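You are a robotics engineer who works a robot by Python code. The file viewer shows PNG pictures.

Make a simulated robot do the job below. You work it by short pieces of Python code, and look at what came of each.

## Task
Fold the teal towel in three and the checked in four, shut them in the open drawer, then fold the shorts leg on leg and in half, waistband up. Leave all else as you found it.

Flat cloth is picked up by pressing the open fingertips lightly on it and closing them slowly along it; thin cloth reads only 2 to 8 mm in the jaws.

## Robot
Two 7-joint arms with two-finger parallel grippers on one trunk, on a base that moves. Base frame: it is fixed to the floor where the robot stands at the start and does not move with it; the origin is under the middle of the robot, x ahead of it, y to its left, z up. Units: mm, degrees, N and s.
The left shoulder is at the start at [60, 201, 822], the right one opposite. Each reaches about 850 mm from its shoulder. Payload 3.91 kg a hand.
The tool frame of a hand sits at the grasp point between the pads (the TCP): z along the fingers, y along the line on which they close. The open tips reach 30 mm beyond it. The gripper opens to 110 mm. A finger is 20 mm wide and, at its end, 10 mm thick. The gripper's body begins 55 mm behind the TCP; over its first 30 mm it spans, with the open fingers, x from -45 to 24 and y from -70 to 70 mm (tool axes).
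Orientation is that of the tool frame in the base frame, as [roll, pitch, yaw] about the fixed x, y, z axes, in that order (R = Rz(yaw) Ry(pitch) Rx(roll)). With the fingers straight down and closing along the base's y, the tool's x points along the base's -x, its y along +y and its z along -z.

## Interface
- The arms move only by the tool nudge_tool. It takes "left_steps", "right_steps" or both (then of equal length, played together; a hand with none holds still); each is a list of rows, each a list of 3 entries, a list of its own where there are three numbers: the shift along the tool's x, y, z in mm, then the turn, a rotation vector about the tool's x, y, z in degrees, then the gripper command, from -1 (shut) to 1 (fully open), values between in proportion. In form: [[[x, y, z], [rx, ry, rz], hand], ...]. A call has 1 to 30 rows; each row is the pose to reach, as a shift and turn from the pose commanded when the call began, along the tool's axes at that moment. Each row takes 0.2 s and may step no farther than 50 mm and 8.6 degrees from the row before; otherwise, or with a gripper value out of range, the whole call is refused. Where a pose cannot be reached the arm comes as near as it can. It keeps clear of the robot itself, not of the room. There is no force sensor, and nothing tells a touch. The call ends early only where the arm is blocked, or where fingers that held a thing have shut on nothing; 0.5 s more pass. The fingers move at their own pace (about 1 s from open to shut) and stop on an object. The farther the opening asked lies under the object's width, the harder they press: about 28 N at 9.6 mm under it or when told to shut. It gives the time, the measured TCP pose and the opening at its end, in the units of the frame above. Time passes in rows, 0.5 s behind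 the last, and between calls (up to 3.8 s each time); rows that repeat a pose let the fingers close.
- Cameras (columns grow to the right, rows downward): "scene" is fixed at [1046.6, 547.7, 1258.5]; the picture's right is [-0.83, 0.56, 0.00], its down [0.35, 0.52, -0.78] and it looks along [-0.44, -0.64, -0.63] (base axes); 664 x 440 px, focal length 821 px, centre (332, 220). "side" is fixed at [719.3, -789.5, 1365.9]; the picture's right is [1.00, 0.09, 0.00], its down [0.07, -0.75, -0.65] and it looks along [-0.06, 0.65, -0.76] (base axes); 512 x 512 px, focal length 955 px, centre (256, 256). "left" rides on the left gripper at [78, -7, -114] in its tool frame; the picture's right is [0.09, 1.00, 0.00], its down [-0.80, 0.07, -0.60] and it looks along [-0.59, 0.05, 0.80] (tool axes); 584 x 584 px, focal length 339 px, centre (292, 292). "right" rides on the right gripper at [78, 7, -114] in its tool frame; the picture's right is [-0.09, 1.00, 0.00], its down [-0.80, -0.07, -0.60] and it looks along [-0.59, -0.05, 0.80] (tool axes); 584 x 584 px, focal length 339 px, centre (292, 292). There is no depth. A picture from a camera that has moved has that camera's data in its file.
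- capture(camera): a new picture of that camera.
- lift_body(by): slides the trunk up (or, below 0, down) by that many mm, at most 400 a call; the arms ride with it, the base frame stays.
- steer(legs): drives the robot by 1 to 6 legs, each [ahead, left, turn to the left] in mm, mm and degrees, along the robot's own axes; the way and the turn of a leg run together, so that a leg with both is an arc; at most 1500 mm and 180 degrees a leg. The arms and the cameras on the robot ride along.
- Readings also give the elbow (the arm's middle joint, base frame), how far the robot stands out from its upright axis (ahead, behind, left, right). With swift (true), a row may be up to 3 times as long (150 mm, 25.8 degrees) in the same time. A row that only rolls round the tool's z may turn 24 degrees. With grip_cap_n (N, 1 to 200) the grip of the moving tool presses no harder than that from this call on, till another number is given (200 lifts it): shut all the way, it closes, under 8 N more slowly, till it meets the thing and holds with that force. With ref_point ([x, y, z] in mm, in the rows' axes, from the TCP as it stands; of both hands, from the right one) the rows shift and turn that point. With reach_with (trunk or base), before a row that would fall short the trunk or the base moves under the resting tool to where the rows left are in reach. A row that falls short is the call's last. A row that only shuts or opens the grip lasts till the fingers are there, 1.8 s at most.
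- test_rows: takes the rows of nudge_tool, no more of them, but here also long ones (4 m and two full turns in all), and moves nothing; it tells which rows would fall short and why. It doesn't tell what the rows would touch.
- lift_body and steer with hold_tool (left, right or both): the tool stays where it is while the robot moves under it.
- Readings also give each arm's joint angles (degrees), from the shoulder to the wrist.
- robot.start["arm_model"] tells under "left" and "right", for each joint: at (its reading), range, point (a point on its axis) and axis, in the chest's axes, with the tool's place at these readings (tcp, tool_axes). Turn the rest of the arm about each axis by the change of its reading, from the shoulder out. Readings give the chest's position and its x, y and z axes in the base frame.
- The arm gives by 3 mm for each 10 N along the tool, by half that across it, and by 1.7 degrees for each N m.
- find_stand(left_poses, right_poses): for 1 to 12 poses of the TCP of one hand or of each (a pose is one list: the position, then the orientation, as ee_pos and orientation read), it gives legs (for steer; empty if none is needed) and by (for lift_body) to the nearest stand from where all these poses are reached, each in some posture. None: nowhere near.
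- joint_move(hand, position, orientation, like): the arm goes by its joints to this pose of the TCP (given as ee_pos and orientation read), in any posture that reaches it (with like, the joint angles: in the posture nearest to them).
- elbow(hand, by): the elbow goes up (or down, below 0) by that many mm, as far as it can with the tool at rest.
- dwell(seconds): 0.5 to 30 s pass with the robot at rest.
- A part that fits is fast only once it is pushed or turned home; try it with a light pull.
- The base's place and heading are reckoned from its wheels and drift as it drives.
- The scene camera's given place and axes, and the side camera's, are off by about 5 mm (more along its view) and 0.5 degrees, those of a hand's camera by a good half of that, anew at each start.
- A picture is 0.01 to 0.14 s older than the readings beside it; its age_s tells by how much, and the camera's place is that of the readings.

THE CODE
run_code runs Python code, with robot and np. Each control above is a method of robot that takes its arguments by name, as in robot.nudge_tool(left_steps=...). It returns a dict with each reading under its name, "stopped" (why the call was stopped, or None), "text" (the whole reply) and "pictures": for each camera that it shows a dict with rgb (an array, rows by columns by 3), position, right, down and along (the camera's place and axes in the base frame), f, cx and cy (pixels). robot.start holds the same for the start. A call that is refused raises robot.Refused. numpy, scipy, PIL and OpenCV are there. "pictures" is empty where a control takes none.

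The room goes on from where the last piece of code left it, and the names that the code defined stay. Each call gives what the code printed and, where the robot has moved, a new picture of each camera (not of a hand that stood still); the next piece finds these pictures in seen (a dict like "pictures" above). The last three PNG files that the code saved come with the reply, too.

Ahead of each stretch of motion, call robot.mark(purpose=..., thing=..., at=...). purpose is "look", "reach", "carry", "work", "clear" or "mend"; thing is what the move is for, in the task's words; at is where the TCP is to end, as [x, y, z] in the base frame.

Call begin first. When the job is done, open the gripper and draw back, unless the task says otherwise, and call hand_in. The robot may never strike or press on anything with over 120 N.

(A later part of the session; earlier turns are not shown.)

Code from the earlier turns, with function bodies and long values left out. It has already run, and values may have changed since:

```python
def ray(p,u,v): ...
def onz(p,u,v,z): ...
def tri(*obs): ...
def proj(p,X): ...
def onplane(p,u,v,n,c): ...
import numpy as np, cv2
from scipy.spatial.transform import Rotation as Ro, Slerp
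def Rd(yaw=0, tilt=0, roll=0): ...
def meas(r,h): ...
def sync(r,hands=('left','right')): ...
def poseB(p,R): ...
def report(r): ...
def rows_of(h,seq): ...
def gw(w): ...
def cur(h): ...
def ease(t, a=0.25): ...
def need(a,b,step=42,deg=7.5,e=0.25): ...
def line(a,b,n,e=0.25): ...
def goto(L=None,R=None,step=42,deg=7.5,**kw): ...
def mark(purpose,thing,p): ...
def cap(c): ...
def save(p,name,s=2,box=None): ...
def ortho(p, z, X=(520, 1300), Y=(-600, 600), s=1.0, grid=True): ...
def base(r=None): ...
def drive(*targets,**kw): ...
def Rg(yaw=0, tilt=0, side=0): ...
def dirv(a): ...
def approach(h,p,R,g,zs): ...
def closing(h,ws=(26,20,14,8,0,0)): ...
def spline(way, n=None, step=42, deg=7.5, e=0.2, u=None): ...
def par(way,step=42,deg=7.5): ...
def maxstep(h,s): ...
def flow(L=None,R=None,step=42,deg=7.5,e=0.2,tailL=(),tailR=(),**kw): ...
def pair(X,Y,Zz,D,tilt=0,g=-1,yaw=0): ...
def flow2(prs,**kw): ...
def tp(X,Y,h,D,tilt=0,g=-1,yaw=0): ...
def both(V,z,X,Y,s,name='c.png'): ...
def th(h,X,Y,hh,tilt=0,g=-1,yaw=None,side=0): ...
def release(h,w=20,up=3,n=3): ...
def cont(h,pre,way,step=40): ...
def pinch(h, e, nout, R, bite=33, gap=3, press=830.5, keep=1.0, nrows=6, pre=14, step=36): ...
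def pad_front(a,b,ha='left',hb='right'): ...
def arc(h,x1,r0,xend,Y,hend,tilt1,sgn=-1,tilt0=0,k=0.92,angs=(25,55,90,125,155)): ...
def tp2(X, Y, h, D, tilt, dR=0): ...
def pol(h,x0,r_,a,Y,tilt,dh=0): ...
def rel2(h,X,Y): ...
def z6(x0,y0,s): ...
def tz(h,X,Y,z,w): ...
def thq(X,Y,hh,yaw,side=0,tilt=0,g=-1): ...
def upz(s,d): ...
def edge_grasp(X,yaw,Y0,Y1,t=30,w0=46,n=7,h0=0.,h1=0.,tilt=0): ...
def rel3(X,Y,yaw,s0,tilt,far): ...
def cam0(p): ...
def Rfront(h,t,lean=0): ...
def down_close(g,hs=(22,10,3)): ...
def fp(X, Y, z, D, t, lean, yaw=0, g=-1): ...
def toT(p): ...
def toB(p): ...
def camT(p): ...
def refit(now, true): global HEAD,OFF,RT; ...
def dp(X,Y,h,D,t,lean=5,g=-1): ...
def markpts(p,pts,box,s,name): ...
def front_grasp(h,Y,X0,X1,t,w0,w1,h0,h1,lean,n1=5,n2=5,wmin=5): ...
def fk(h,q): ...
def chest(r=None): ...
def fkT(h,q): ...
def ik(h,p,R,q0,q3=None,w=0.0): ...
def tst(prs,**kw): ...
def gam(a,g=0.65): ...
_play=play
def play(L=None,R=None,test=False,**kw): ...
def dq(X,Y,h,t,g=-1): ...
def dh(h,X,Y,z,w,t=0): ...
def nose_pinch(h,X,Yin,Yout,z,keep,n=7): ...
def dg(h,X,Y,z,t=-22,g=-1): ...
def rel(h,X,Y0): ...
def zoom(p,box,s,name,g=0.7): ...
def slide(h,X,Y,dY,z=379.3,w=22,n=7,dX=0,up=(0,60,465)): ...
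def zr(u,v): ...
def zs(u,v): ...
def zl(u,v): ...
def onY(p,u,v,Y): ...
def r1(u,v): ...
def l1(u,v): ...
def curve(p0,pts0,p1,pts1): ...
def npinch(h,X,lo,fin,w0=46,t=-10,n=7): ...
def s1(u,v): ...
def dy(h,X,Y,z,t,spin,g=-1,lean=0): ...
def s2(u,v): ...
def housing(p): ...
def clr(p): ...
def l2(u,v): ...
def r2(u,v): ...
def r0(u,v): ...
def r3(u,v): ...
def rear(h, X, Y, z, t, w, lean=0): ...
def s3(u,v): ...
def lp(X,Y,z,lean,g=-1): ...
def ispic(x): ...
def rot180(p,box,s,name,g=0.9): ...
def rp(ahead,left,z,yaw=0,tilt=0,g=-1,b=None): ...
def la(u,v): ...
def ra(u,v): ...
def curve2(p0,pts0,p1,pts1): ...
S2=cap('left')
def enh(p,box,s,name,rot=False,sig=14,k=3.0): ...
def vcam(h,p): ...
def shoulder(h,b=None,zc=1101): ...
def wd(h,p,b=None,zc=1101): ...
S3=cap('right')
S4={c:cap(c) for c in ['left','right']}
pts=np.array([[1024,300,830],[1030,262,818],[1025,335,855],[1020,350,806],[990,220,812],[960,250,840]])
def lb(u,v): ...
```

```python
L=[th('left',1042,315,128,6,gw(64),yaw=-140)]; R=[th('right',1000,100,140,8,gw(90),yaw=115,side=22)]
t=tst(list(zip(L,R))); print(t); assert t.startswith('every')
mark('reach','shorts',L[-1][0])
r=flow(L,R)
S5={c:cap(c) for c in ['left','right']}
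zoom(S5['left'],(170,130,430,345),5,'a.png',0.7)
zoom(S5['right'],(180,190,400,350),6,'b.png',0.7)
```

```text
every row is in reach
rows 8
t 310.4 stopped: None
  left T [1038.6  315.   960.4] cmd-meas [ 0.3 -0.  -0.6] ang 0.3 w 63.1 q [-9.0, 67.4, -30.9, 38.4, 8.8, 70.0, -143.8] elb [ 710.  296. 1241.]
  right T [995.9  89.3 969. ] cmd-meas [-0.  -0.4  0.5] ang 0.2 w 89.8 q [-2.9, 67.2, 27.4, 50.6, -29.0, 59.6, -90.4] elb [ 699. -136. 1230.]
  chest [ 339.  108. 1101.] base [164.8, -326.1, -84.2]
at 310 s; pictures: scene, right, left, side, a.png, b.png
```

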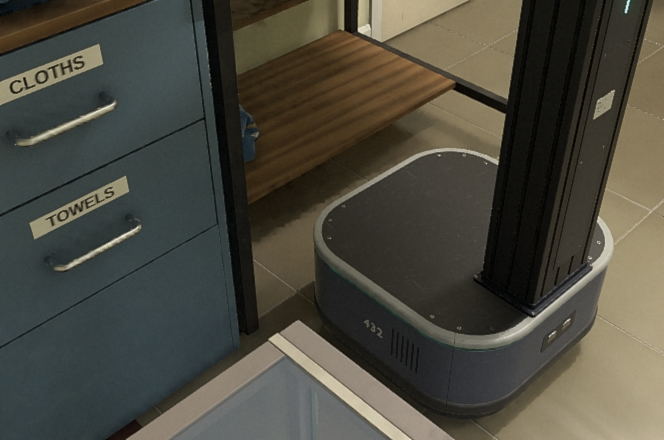

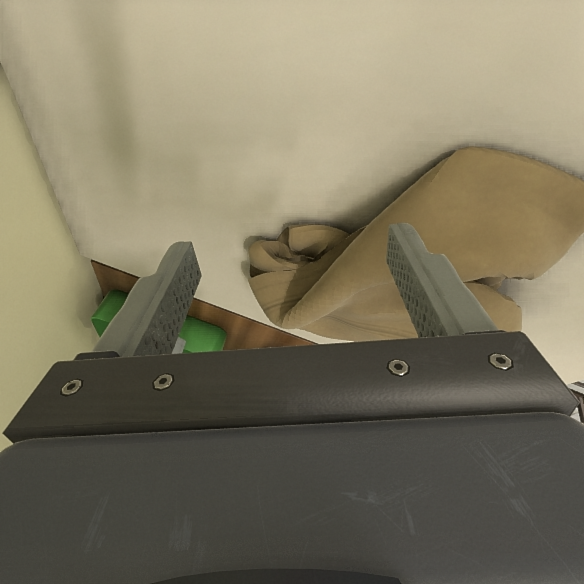

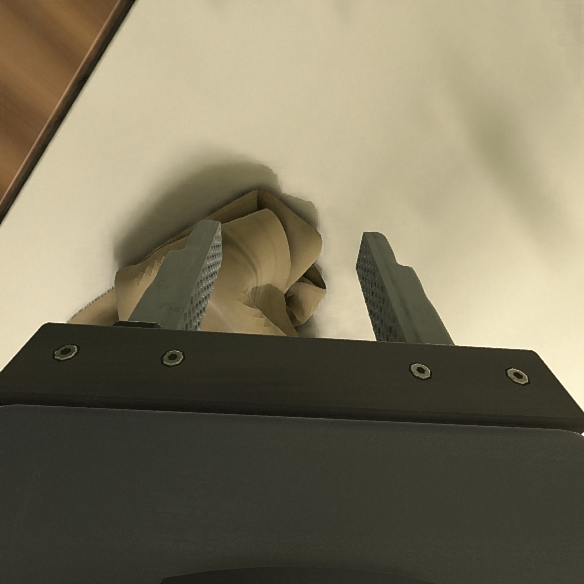

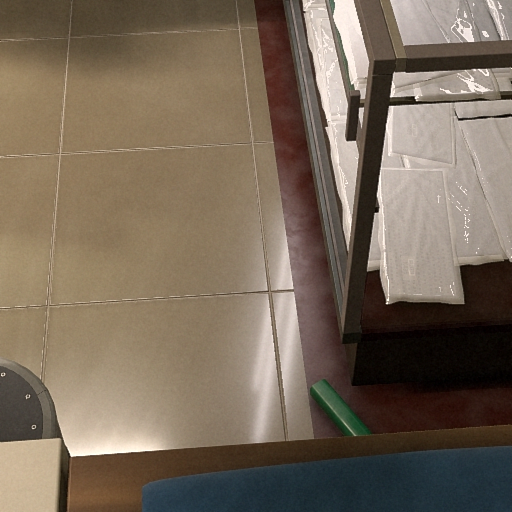

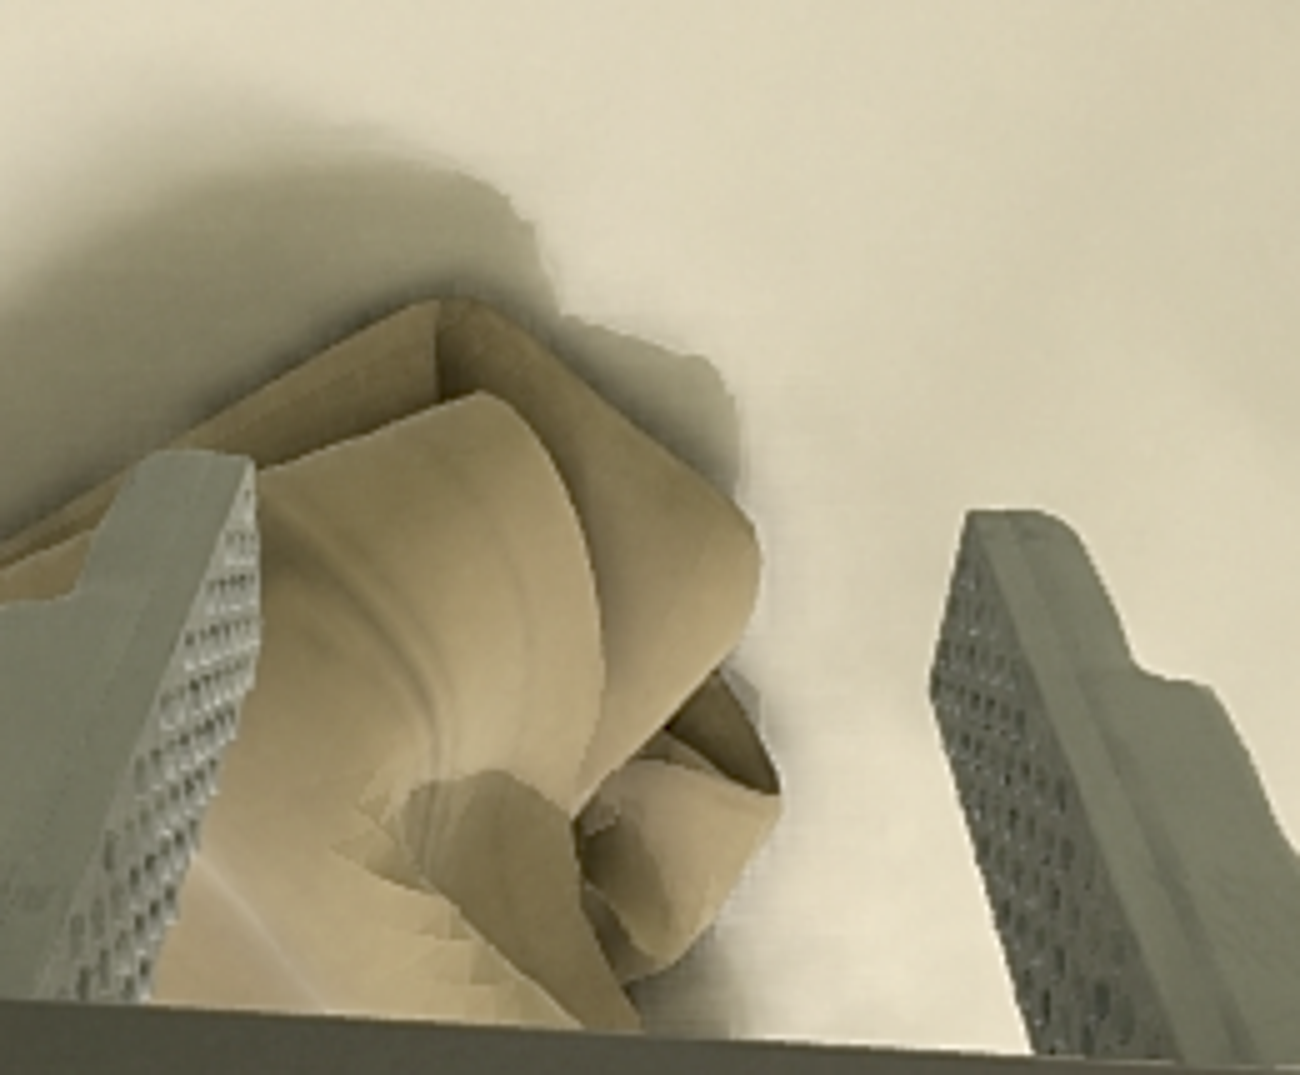

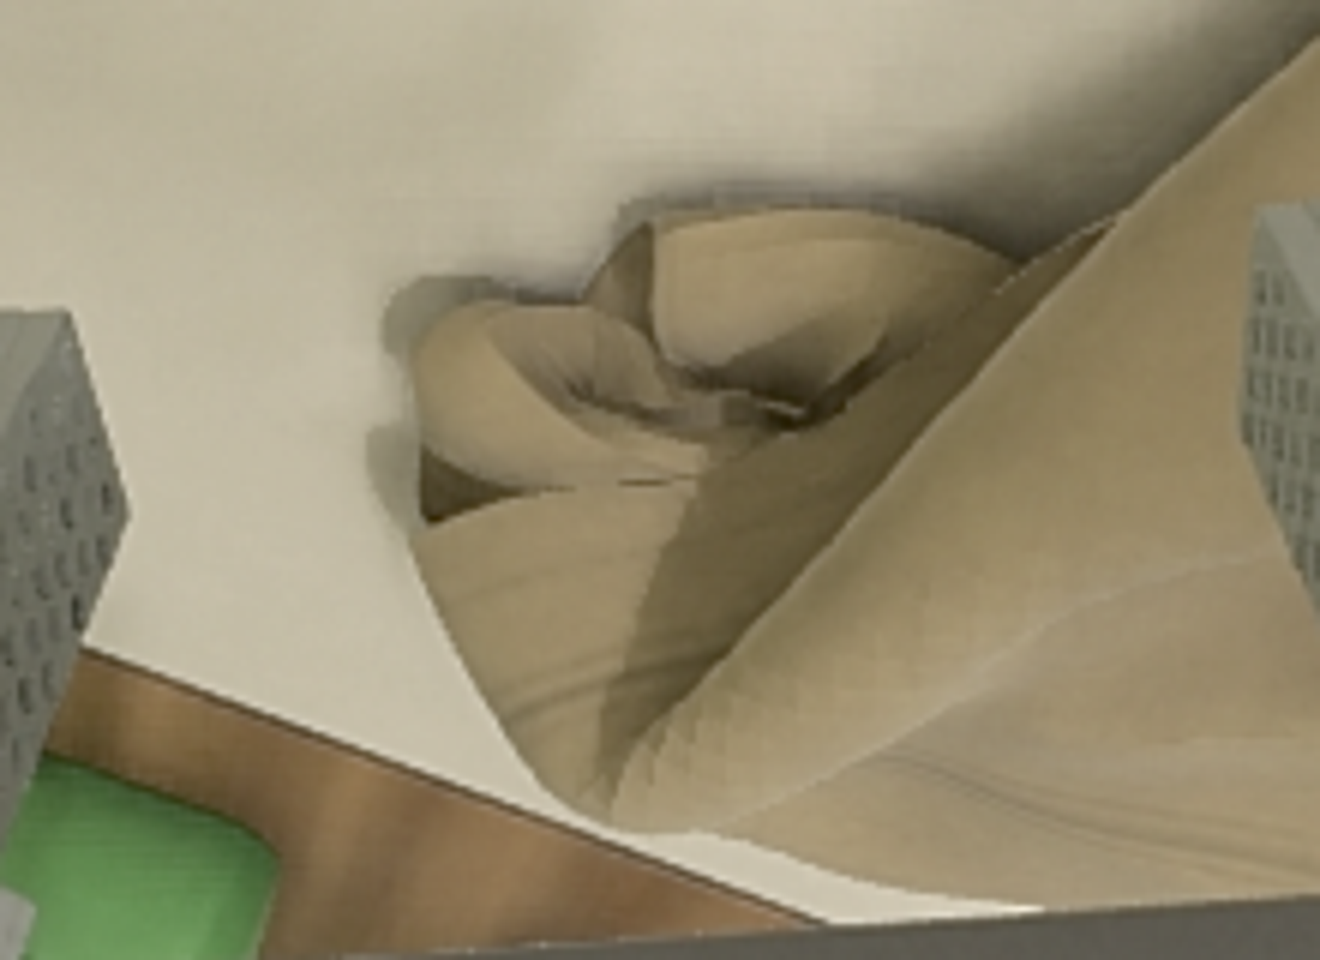

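```python
def l5(u,v): return (S5['left'],170+u/5,130+v/5)
def r5(u,v): return (S5['right'],180+u/6,190+v/6)
print('fold pt',tri(l5(482,393),lb(940,590)),tri(l5(482,393),r5(415,537)))
print('edge'); curve(S5['left'],[l5(*a)[1:] for a in [(482,393),(530,430),(575,500),(598,590),(604,680),(595,750),(575,810),(582,900),(630,1000)]],S5['right'],[r5(*a)[1:] for a in [(430,525),(500,500),(600,487),(700,470),(790,430),(900,345)]])
print('band line'); curve(S5['left'],[l5(*a)[1:] for a in [(262,500),(330,570),(400,650),(435,730),(435,800),(425,870)]],S5['right'],[r5(*a)[1:] for a in [(520,735),(570,700),(640,675),(710,655)]])
print('band line b'); curve(S5['left'],[l5(*a)[1:] for a in [(262,500),(330,570),(400,650),(435,730),(435,800),(425,870)]],S4['left'],[lb(*a)[1:] for a in [(868,540),(880,580),(878,640),(850,690)]])
print('seam'); curve(S5['right'],[r5(*a)[1:] for a in [(860,745),(950,775),(1050,815),(1200,850),(1310,870)]],S4['left'],[lb(*a)[1:] for a in [(860,575),(760,585),(700,598),(560,630)]])
print('left ridge'); curve(S4['left'],[lb(*a)[1:] for a in [(940,590),(910,555),(860,525),(800,480),(700,435),(600,410),(545,385),(480,355)]],S5['left'],[l5(*a)[1:] for a in [(420,415),(340,445),(265,470)]])
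print('hem corner',tri(l5(440,300),lb(935,510)))
enh(S5['left'],(190,170,340,340),7,'a.png',sig=10,k=4)
enh(S4['left'],(340,170,480,310),7,'b.png',sig=10,k=4)
```

```text
fold pt (array([1023.7,  312.2,  835.1]), [1.6, 1.6]) (array([1023. ,  312.4,  829.2]), [0.0, 0.0])
edge
   [1020.  289.  841.] [0.0, 0.0]
   [1010.  275.  840.] [0.0, 0.0]
   [994. 261. 840.] [0.0, 0.0]
   [980. 251. 836.] [0.1, 0.1]
   [968. 239. 831.] [0.0, 0.0]
   [958. 221. 821.] [0.0, 0.0]
band line
   [992. 293. 873.] [0.0, 0.0]
   [986. 288. 866.] [0.0, 0.0]
   [976. 280. 861.] [0.0, 0.0]
   [966. 273. 856.] [0.3, 0.3]
band line b
   [994. 329. 846.] [0.9, 0.9]
   [996. 324. 855.] [0.0, 0.0]
   [997. 311. 862.] [0.0, 0.0]
   [993. 297. 864.] [0.0, 0.0]
seam
   [959. 315. 852.] [33.1, 33.1]
   [949. 312. 846.] [21.5, 21.5]
   [942. 309. 844.] [13.9, 13.9]
   [920. 301. 844.] [0.0, 0.0]
left ridge
   [1015.  318.  834.] [0.0, 0.0]
   [1007.  325.  845.] [0.0, 0.0]
   [997. 331. 845.] [0.0, 0.0]
hem corner (array([1026. ,  323.9,  814.1]), [0.4, 0.4])
at 310 s; pictures: a.png, b.png
```

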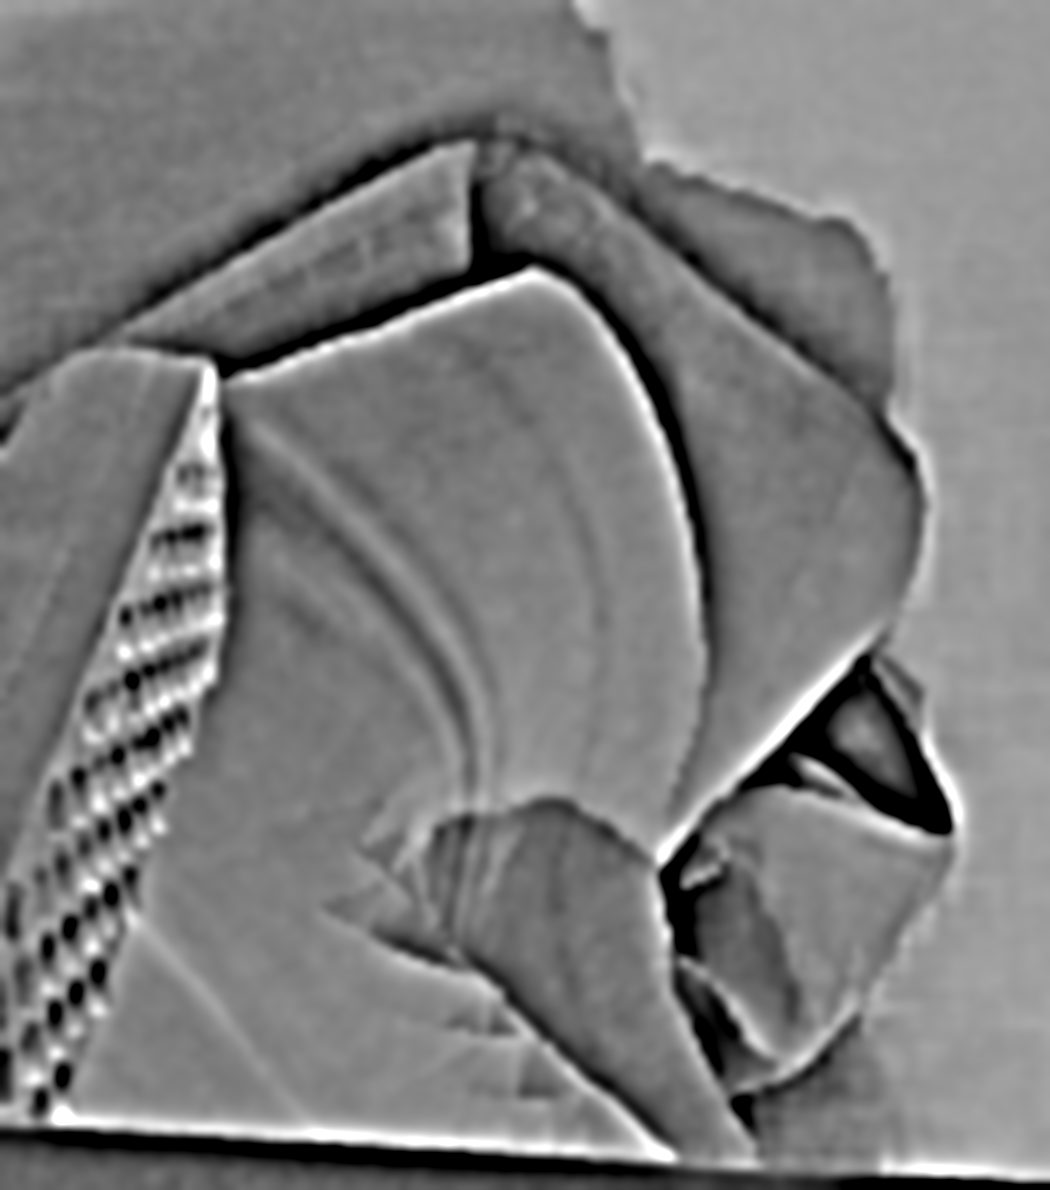

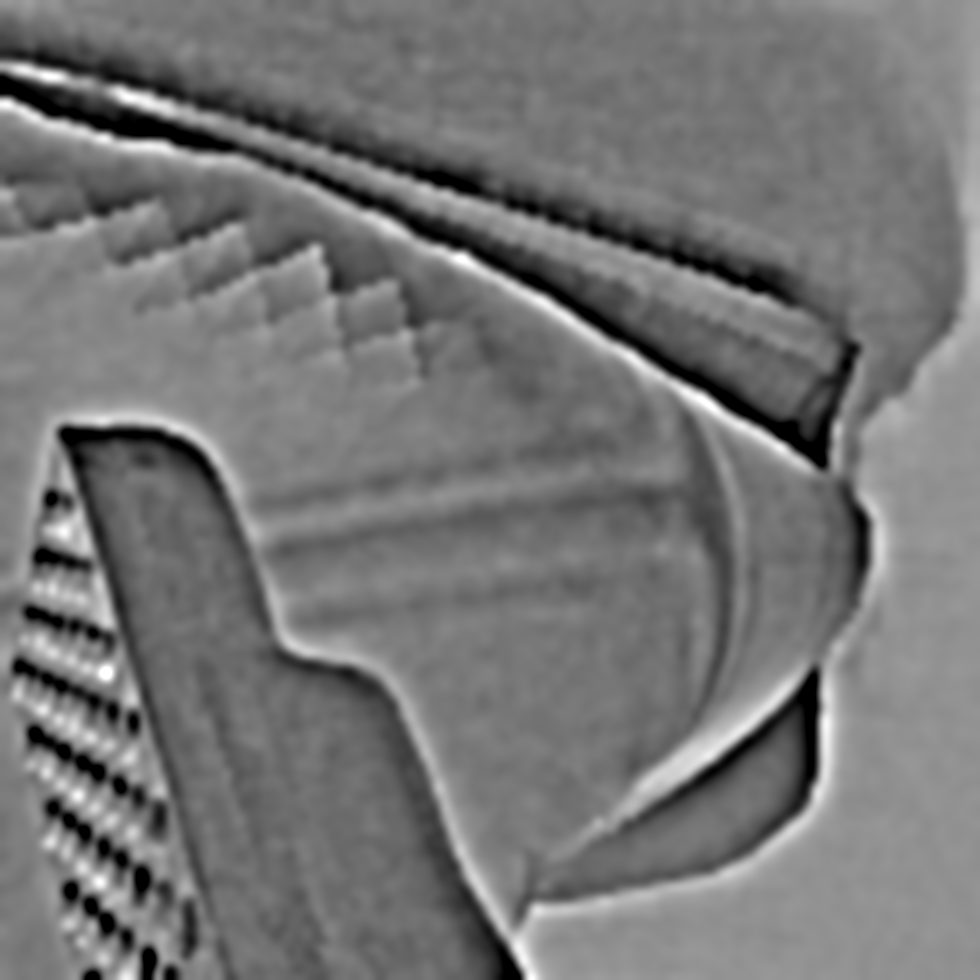

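```python
yaw=-8; u=dirv(yaw+90); u=np.array([u[0],u[1],0.]); w0=54
outer=np.array([1006,340,0.]); c0=outer-u*w0/2
def lq(c,z,w,tilt=0,yw=yaw): 
    R=Ro.from_euler('z',yw,degrees=True).as_matrix()@Rg(0,tilt); return (np.array([c[0],c[1],z])-30*R[:,2],R,gw(w) if w>0 else -1)
zt=831
A=spline([cur('left'),lq(c0+[8,0,0],905,w0),lq(c0,868,w0)],deg=8.2,e=0.12)
B=[lq(c0,z,w0) for z in (852,840,833,zt,zt-0.1)]
n=7
for i in range(1,n+1):
    w=w0*(1-i/n); B.append(lq(c0+u*3*i/n,zt+0.05*(i%2),w))
c1=c0+u*3
B+=[lq(c1,zt+0.2,0),lq(c1,zt,0)]
print(len(A),len(B),maxstep('left',A),wd('left',B[0]))
t=play(A,None,test=True)['text'][:200]; print(t)
import inspect
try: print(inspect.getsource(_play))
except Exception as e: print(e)
```

```text
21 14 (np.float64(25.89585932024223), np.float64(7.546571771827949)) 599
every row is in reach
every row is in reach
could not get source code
at 310 s; pictures: scene, side
```

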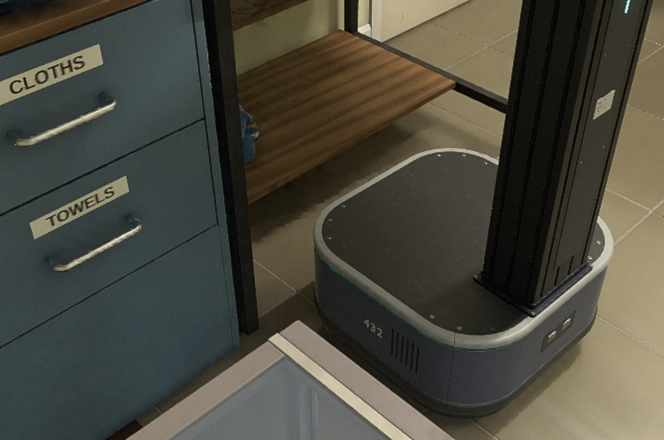

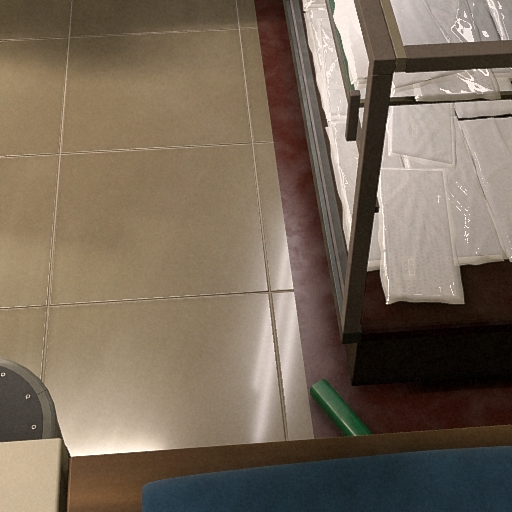

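```python
mark('reach','shorts',B[4][0])
r=play(A,None)
S6={c:cap(c) for c in ['left','right']}
zoom(S6['left'],(130,100,460,345),4,'a.png',0.7)
zoom(S6['right'],(180,190,400,350),6,'b.png',0.7)
```

```text
t 315.1 stopped: None
  left T [1002.1  312.5  898.4] cmd-meas [ 0.1  0.8 -0.4] ang 0.2 w 54.1 q [-14.6, 73.4, -48.5, 47.1, 27.9, 68.2, -19.6] elb [ 715.  254. 1220.]
  right T [995.7  89.3 969.2] cmd-meas [ 0.2 -0.4  0.3] ang 0.2 w 89.8 q [-2.9, 67.1, 27.4, 50.7, -29.0, 59.6, -90.4] elb [ 698. -136. 1231.]
  chest [ 339.  108. 1102.] base [164.8, -326.1, -84.2]
at 315 s; pictures: scene, left, side, a.png, b.png
```

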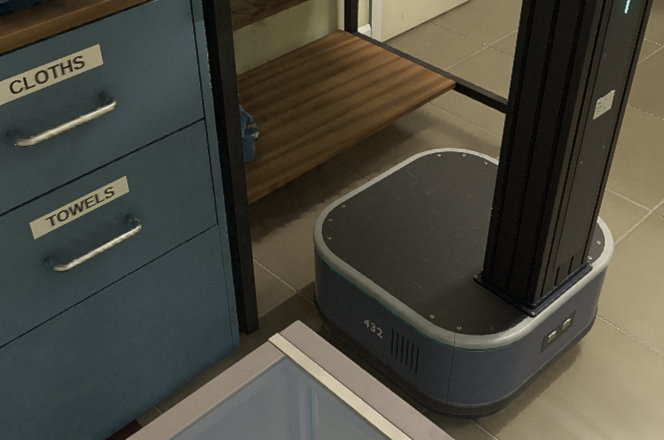

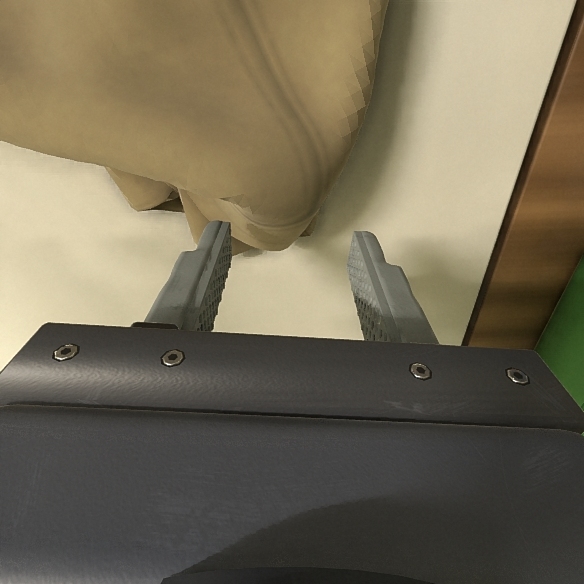

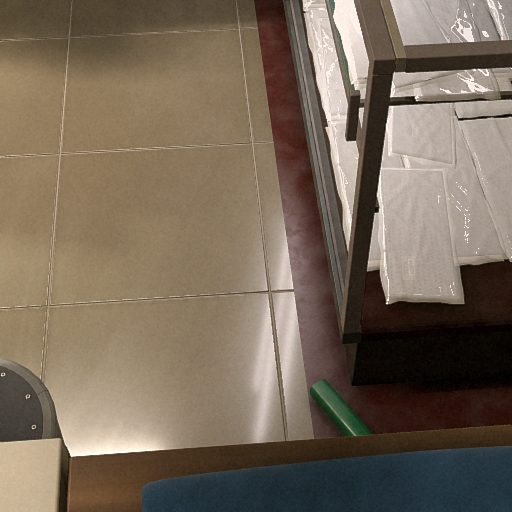

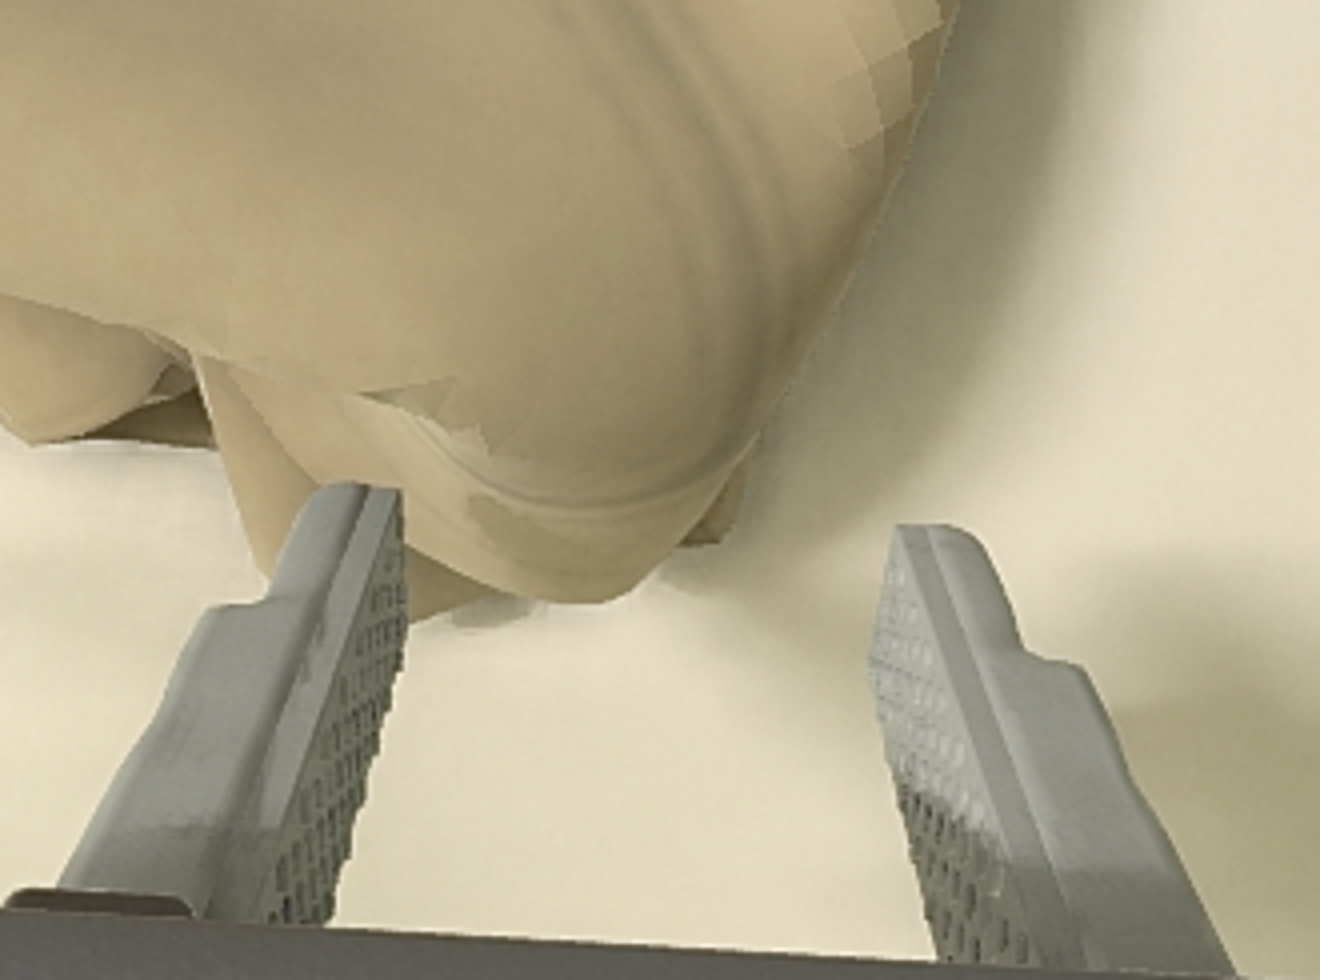

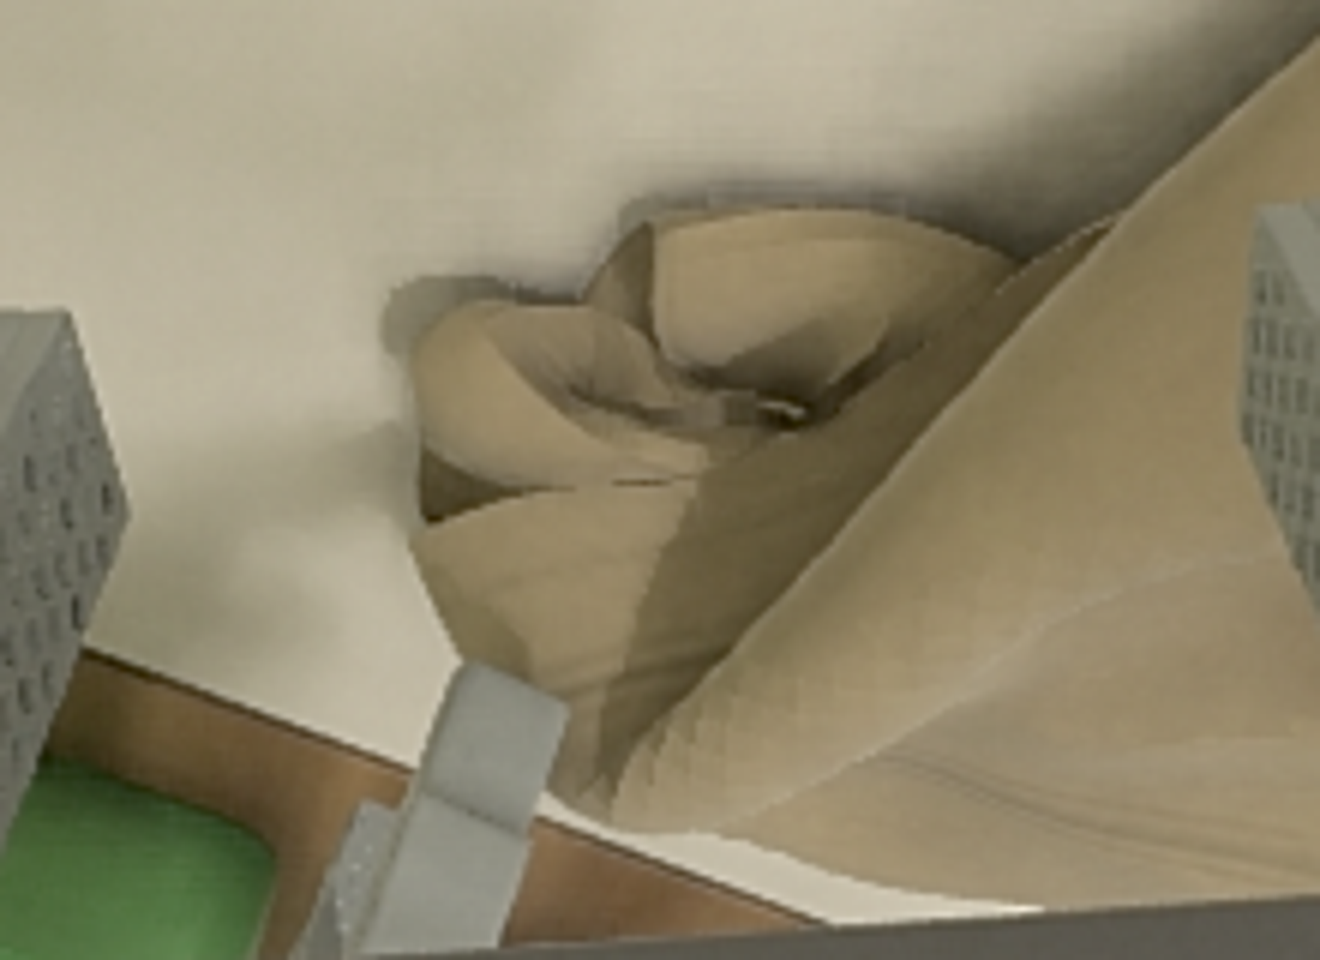

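```python
c0=c0+np.array([-6,2,0]); c1=c0+u*2
B=[lq(c0,z,w0) for z in (853,841,834,zt,zt-0.1)]
for i in range(1,n+1):
    w=w0*(1-i/n); B.append(lq(c0+u*2*i/n,zt+0.05*(i%2),w))
B+=[lq(c1,zt+0.2,0),lq(c1,zt,0)]
B+=spline([B[-1],lq(c1+[-3,0,0],860,0,4),lq(c1+[-12,-3,0],905,0,14)],n=5)
mark('reach','shorts',B[4][0])
r=play(B,None)
S7={c:cap(c) for c in ['left','right']}
zoom(S7['left'],(130,60,460,345),4,'a.png',0.7)
zoom(S7['right'],(180,130,584,350),3.3,'b.png',0.7)
```

```text
t 320.8 stopped: None
  left T [976.8 314.7 934. ] cmd-meas [0.5 0.5 0.1] ang 0.2 w 5.3 q [-23.0, 59.9, -47.7, 72.8, 31.3, 45.6, -28.6] elb [ 670.  249. 1300.]
  right T [995.8  89.3 969.1] cmd-meas [ 0.1 -0.4  0.4] ang 0.2 w 89.8 q [-3.0, 67.1, 27.4, 50.6, -28.9, 59.7, -90.4] elb [ 698. -136. 1230.]
  chest [ 339.  108. 1101.] base [164.8, -326.1, -84.2]
at 321 s; pictures: scene, left, side, a.png, b.png
```

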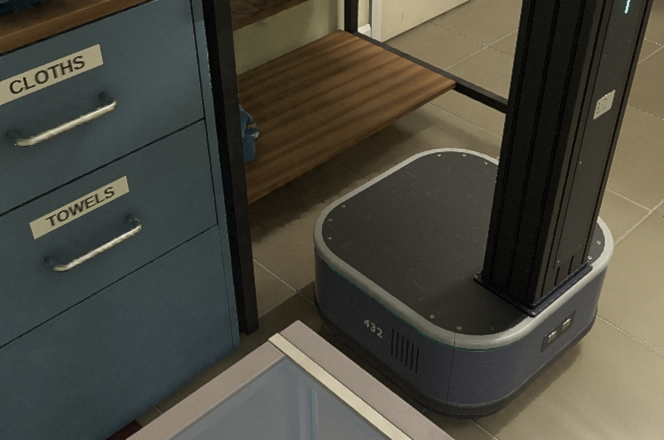

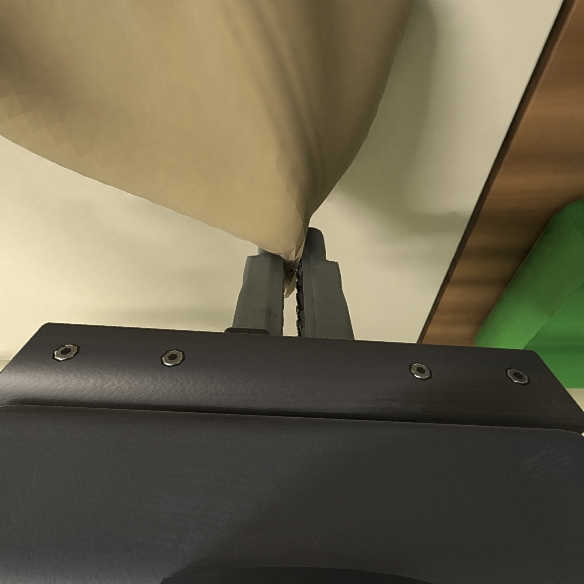

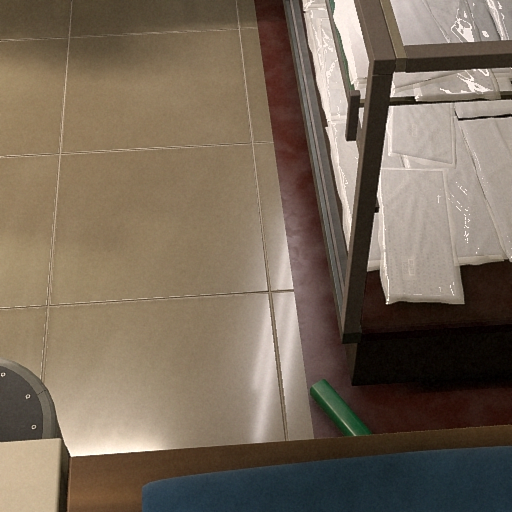

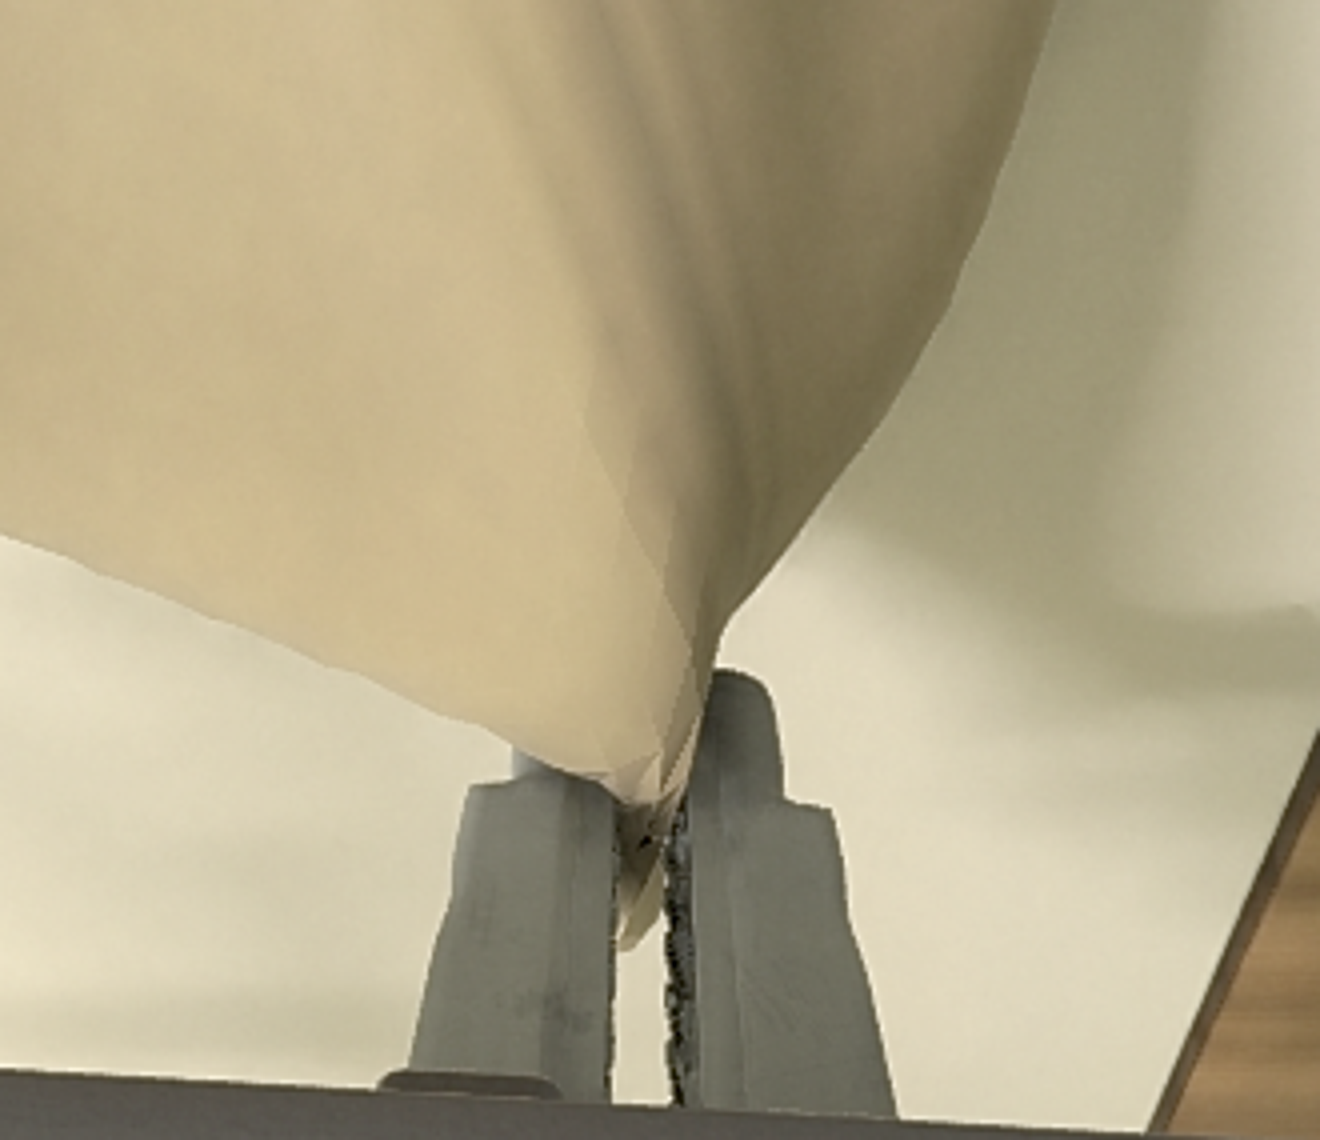

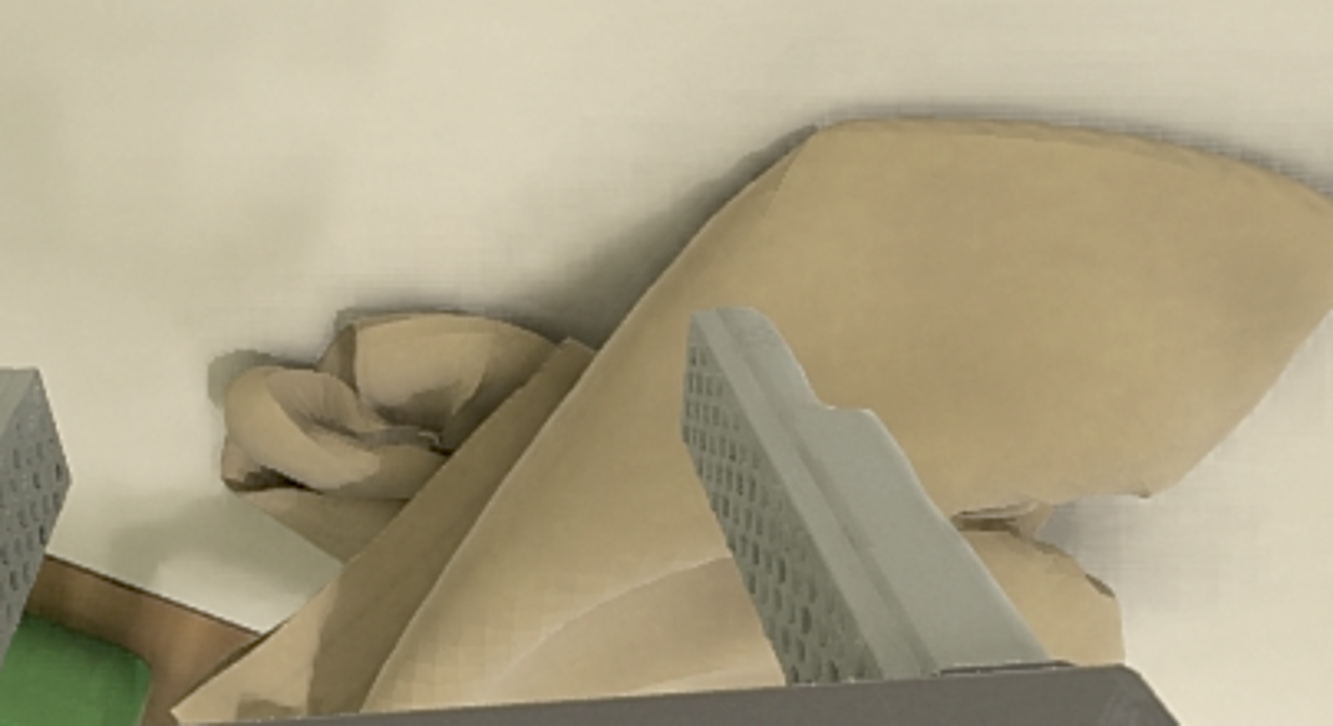

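```python
def hz(X,Y,z,az,el,camtop,g=-1,roll=0):
    R=Ro.from_euler('z',az,degrees=True).as_matrix()@Rg(180 if camtop else 0,90-el)@Ro.from_euler('z',roll,degrees=True).as_matrix()
    return (np.array([X,Y,z],float)-30*R[:,2],R,g)
L=[hz(930,300,1030,-15,50,0),hz(865,260,1200,-40,25,0),hz(830,225,1335,-68,8,0)]
R=[hz(900,10,1030,85,50,1,gw(90)),hz(790,-50,1170,70,32,1,gw(90)),hz(710,-70,1270,62,16,1,gw(90))]
c=vcam('right',R[-1]); print(c['position'].round(),proj(c,np.array([[830,225,1335],[850,100,1180],[830,225,1000],[830,200,850]])).round().tolist())
print(wd('left',L[-1]),wd('right',R[-1]))
t=tst(list(zip(L,R))); print(t)
```

```text
[ 661. -177. 1385.] [[241.0, -57.0], [335.0, 157.0], [282.0, 226.0], [296.0, 290.0]]
451 365
right hand would fall short: row 9, 10, 11, 12, 13, 14, 15, 16, 17, 18, 19 (row 9: joint 7 at its end (1 is at the shoulder); short by 4.0 mm and 3.0
at 321 s; pictures: scene, side
```

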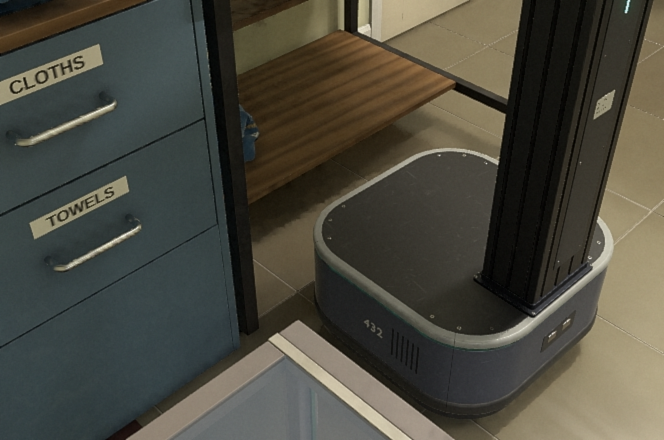

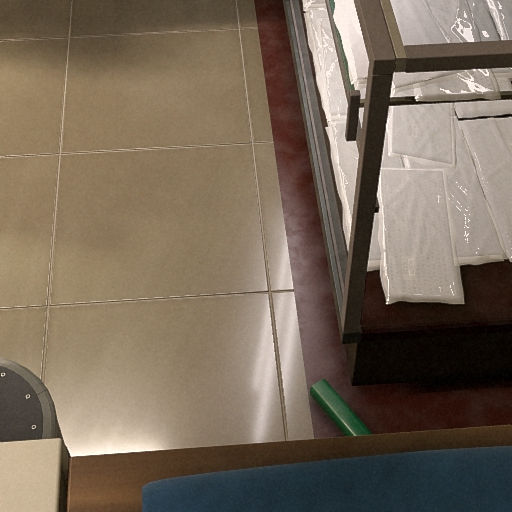

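```python
R=[hz(910,20,1010,95,58,0,gw(90)),hz(810,-40,1110,78,42,0,gw(90)),hz(745,-70,1205,66,28,0,gw(90))]
c=vcam('right',R[-1]); print(c['position'].round(),proj(c,np.array([[830,225,1335],[850,100,1180],[830,225,1000],[830,200,850]])).round().tolist())
print(wd('left',L[-1]),wd('right',R[-1]))
t=tst(list(zip(L,R))); print(t); assert t.startswith('every')
mark('carry','shorts',L[-1][0])
r=flow(L,R,step=38)
S8={c:cap(c) for c in ['left','right']}
rot180(S8['right'],(0,0,584,350),2.3,'b.png',0.7); rot180(S8['left'],(0,0,584,350),2.3,'a.png',0.7)
```

```text
[ 672. -217. 1204.] [[339.0, 331.0], [272.0, 218.0], [323.0, 74.0], [306.0, -78.0]]
451 385
every row is in reach
rows 17
t 324.7 stopped: None
  left T [ 818.7  251.7 1339.4] cmd-meas [ 0.2  0.9 -0.2] ang 0.3 w 5.3 q [-8.6, 4.6, -17.2, 92.2, 65.6, 70.9, -96.9] elb [ 433.  419. 1420.]
  right T [ 733.2  -94.5 1218.8] cmd-meas [1.1 0.3 0.3] ang 0.2 w 89.8 q [64.8, -4.3, 47.2, 108.3, 49.1, 72.0, -104.4] elb [ 375. -188. 1426.]
  chest [ 337.  108. 1102.] base [164.8, -326.1, -84.2]
at 326 s; pictures: scene, right, left, side, b.png, a.png
```

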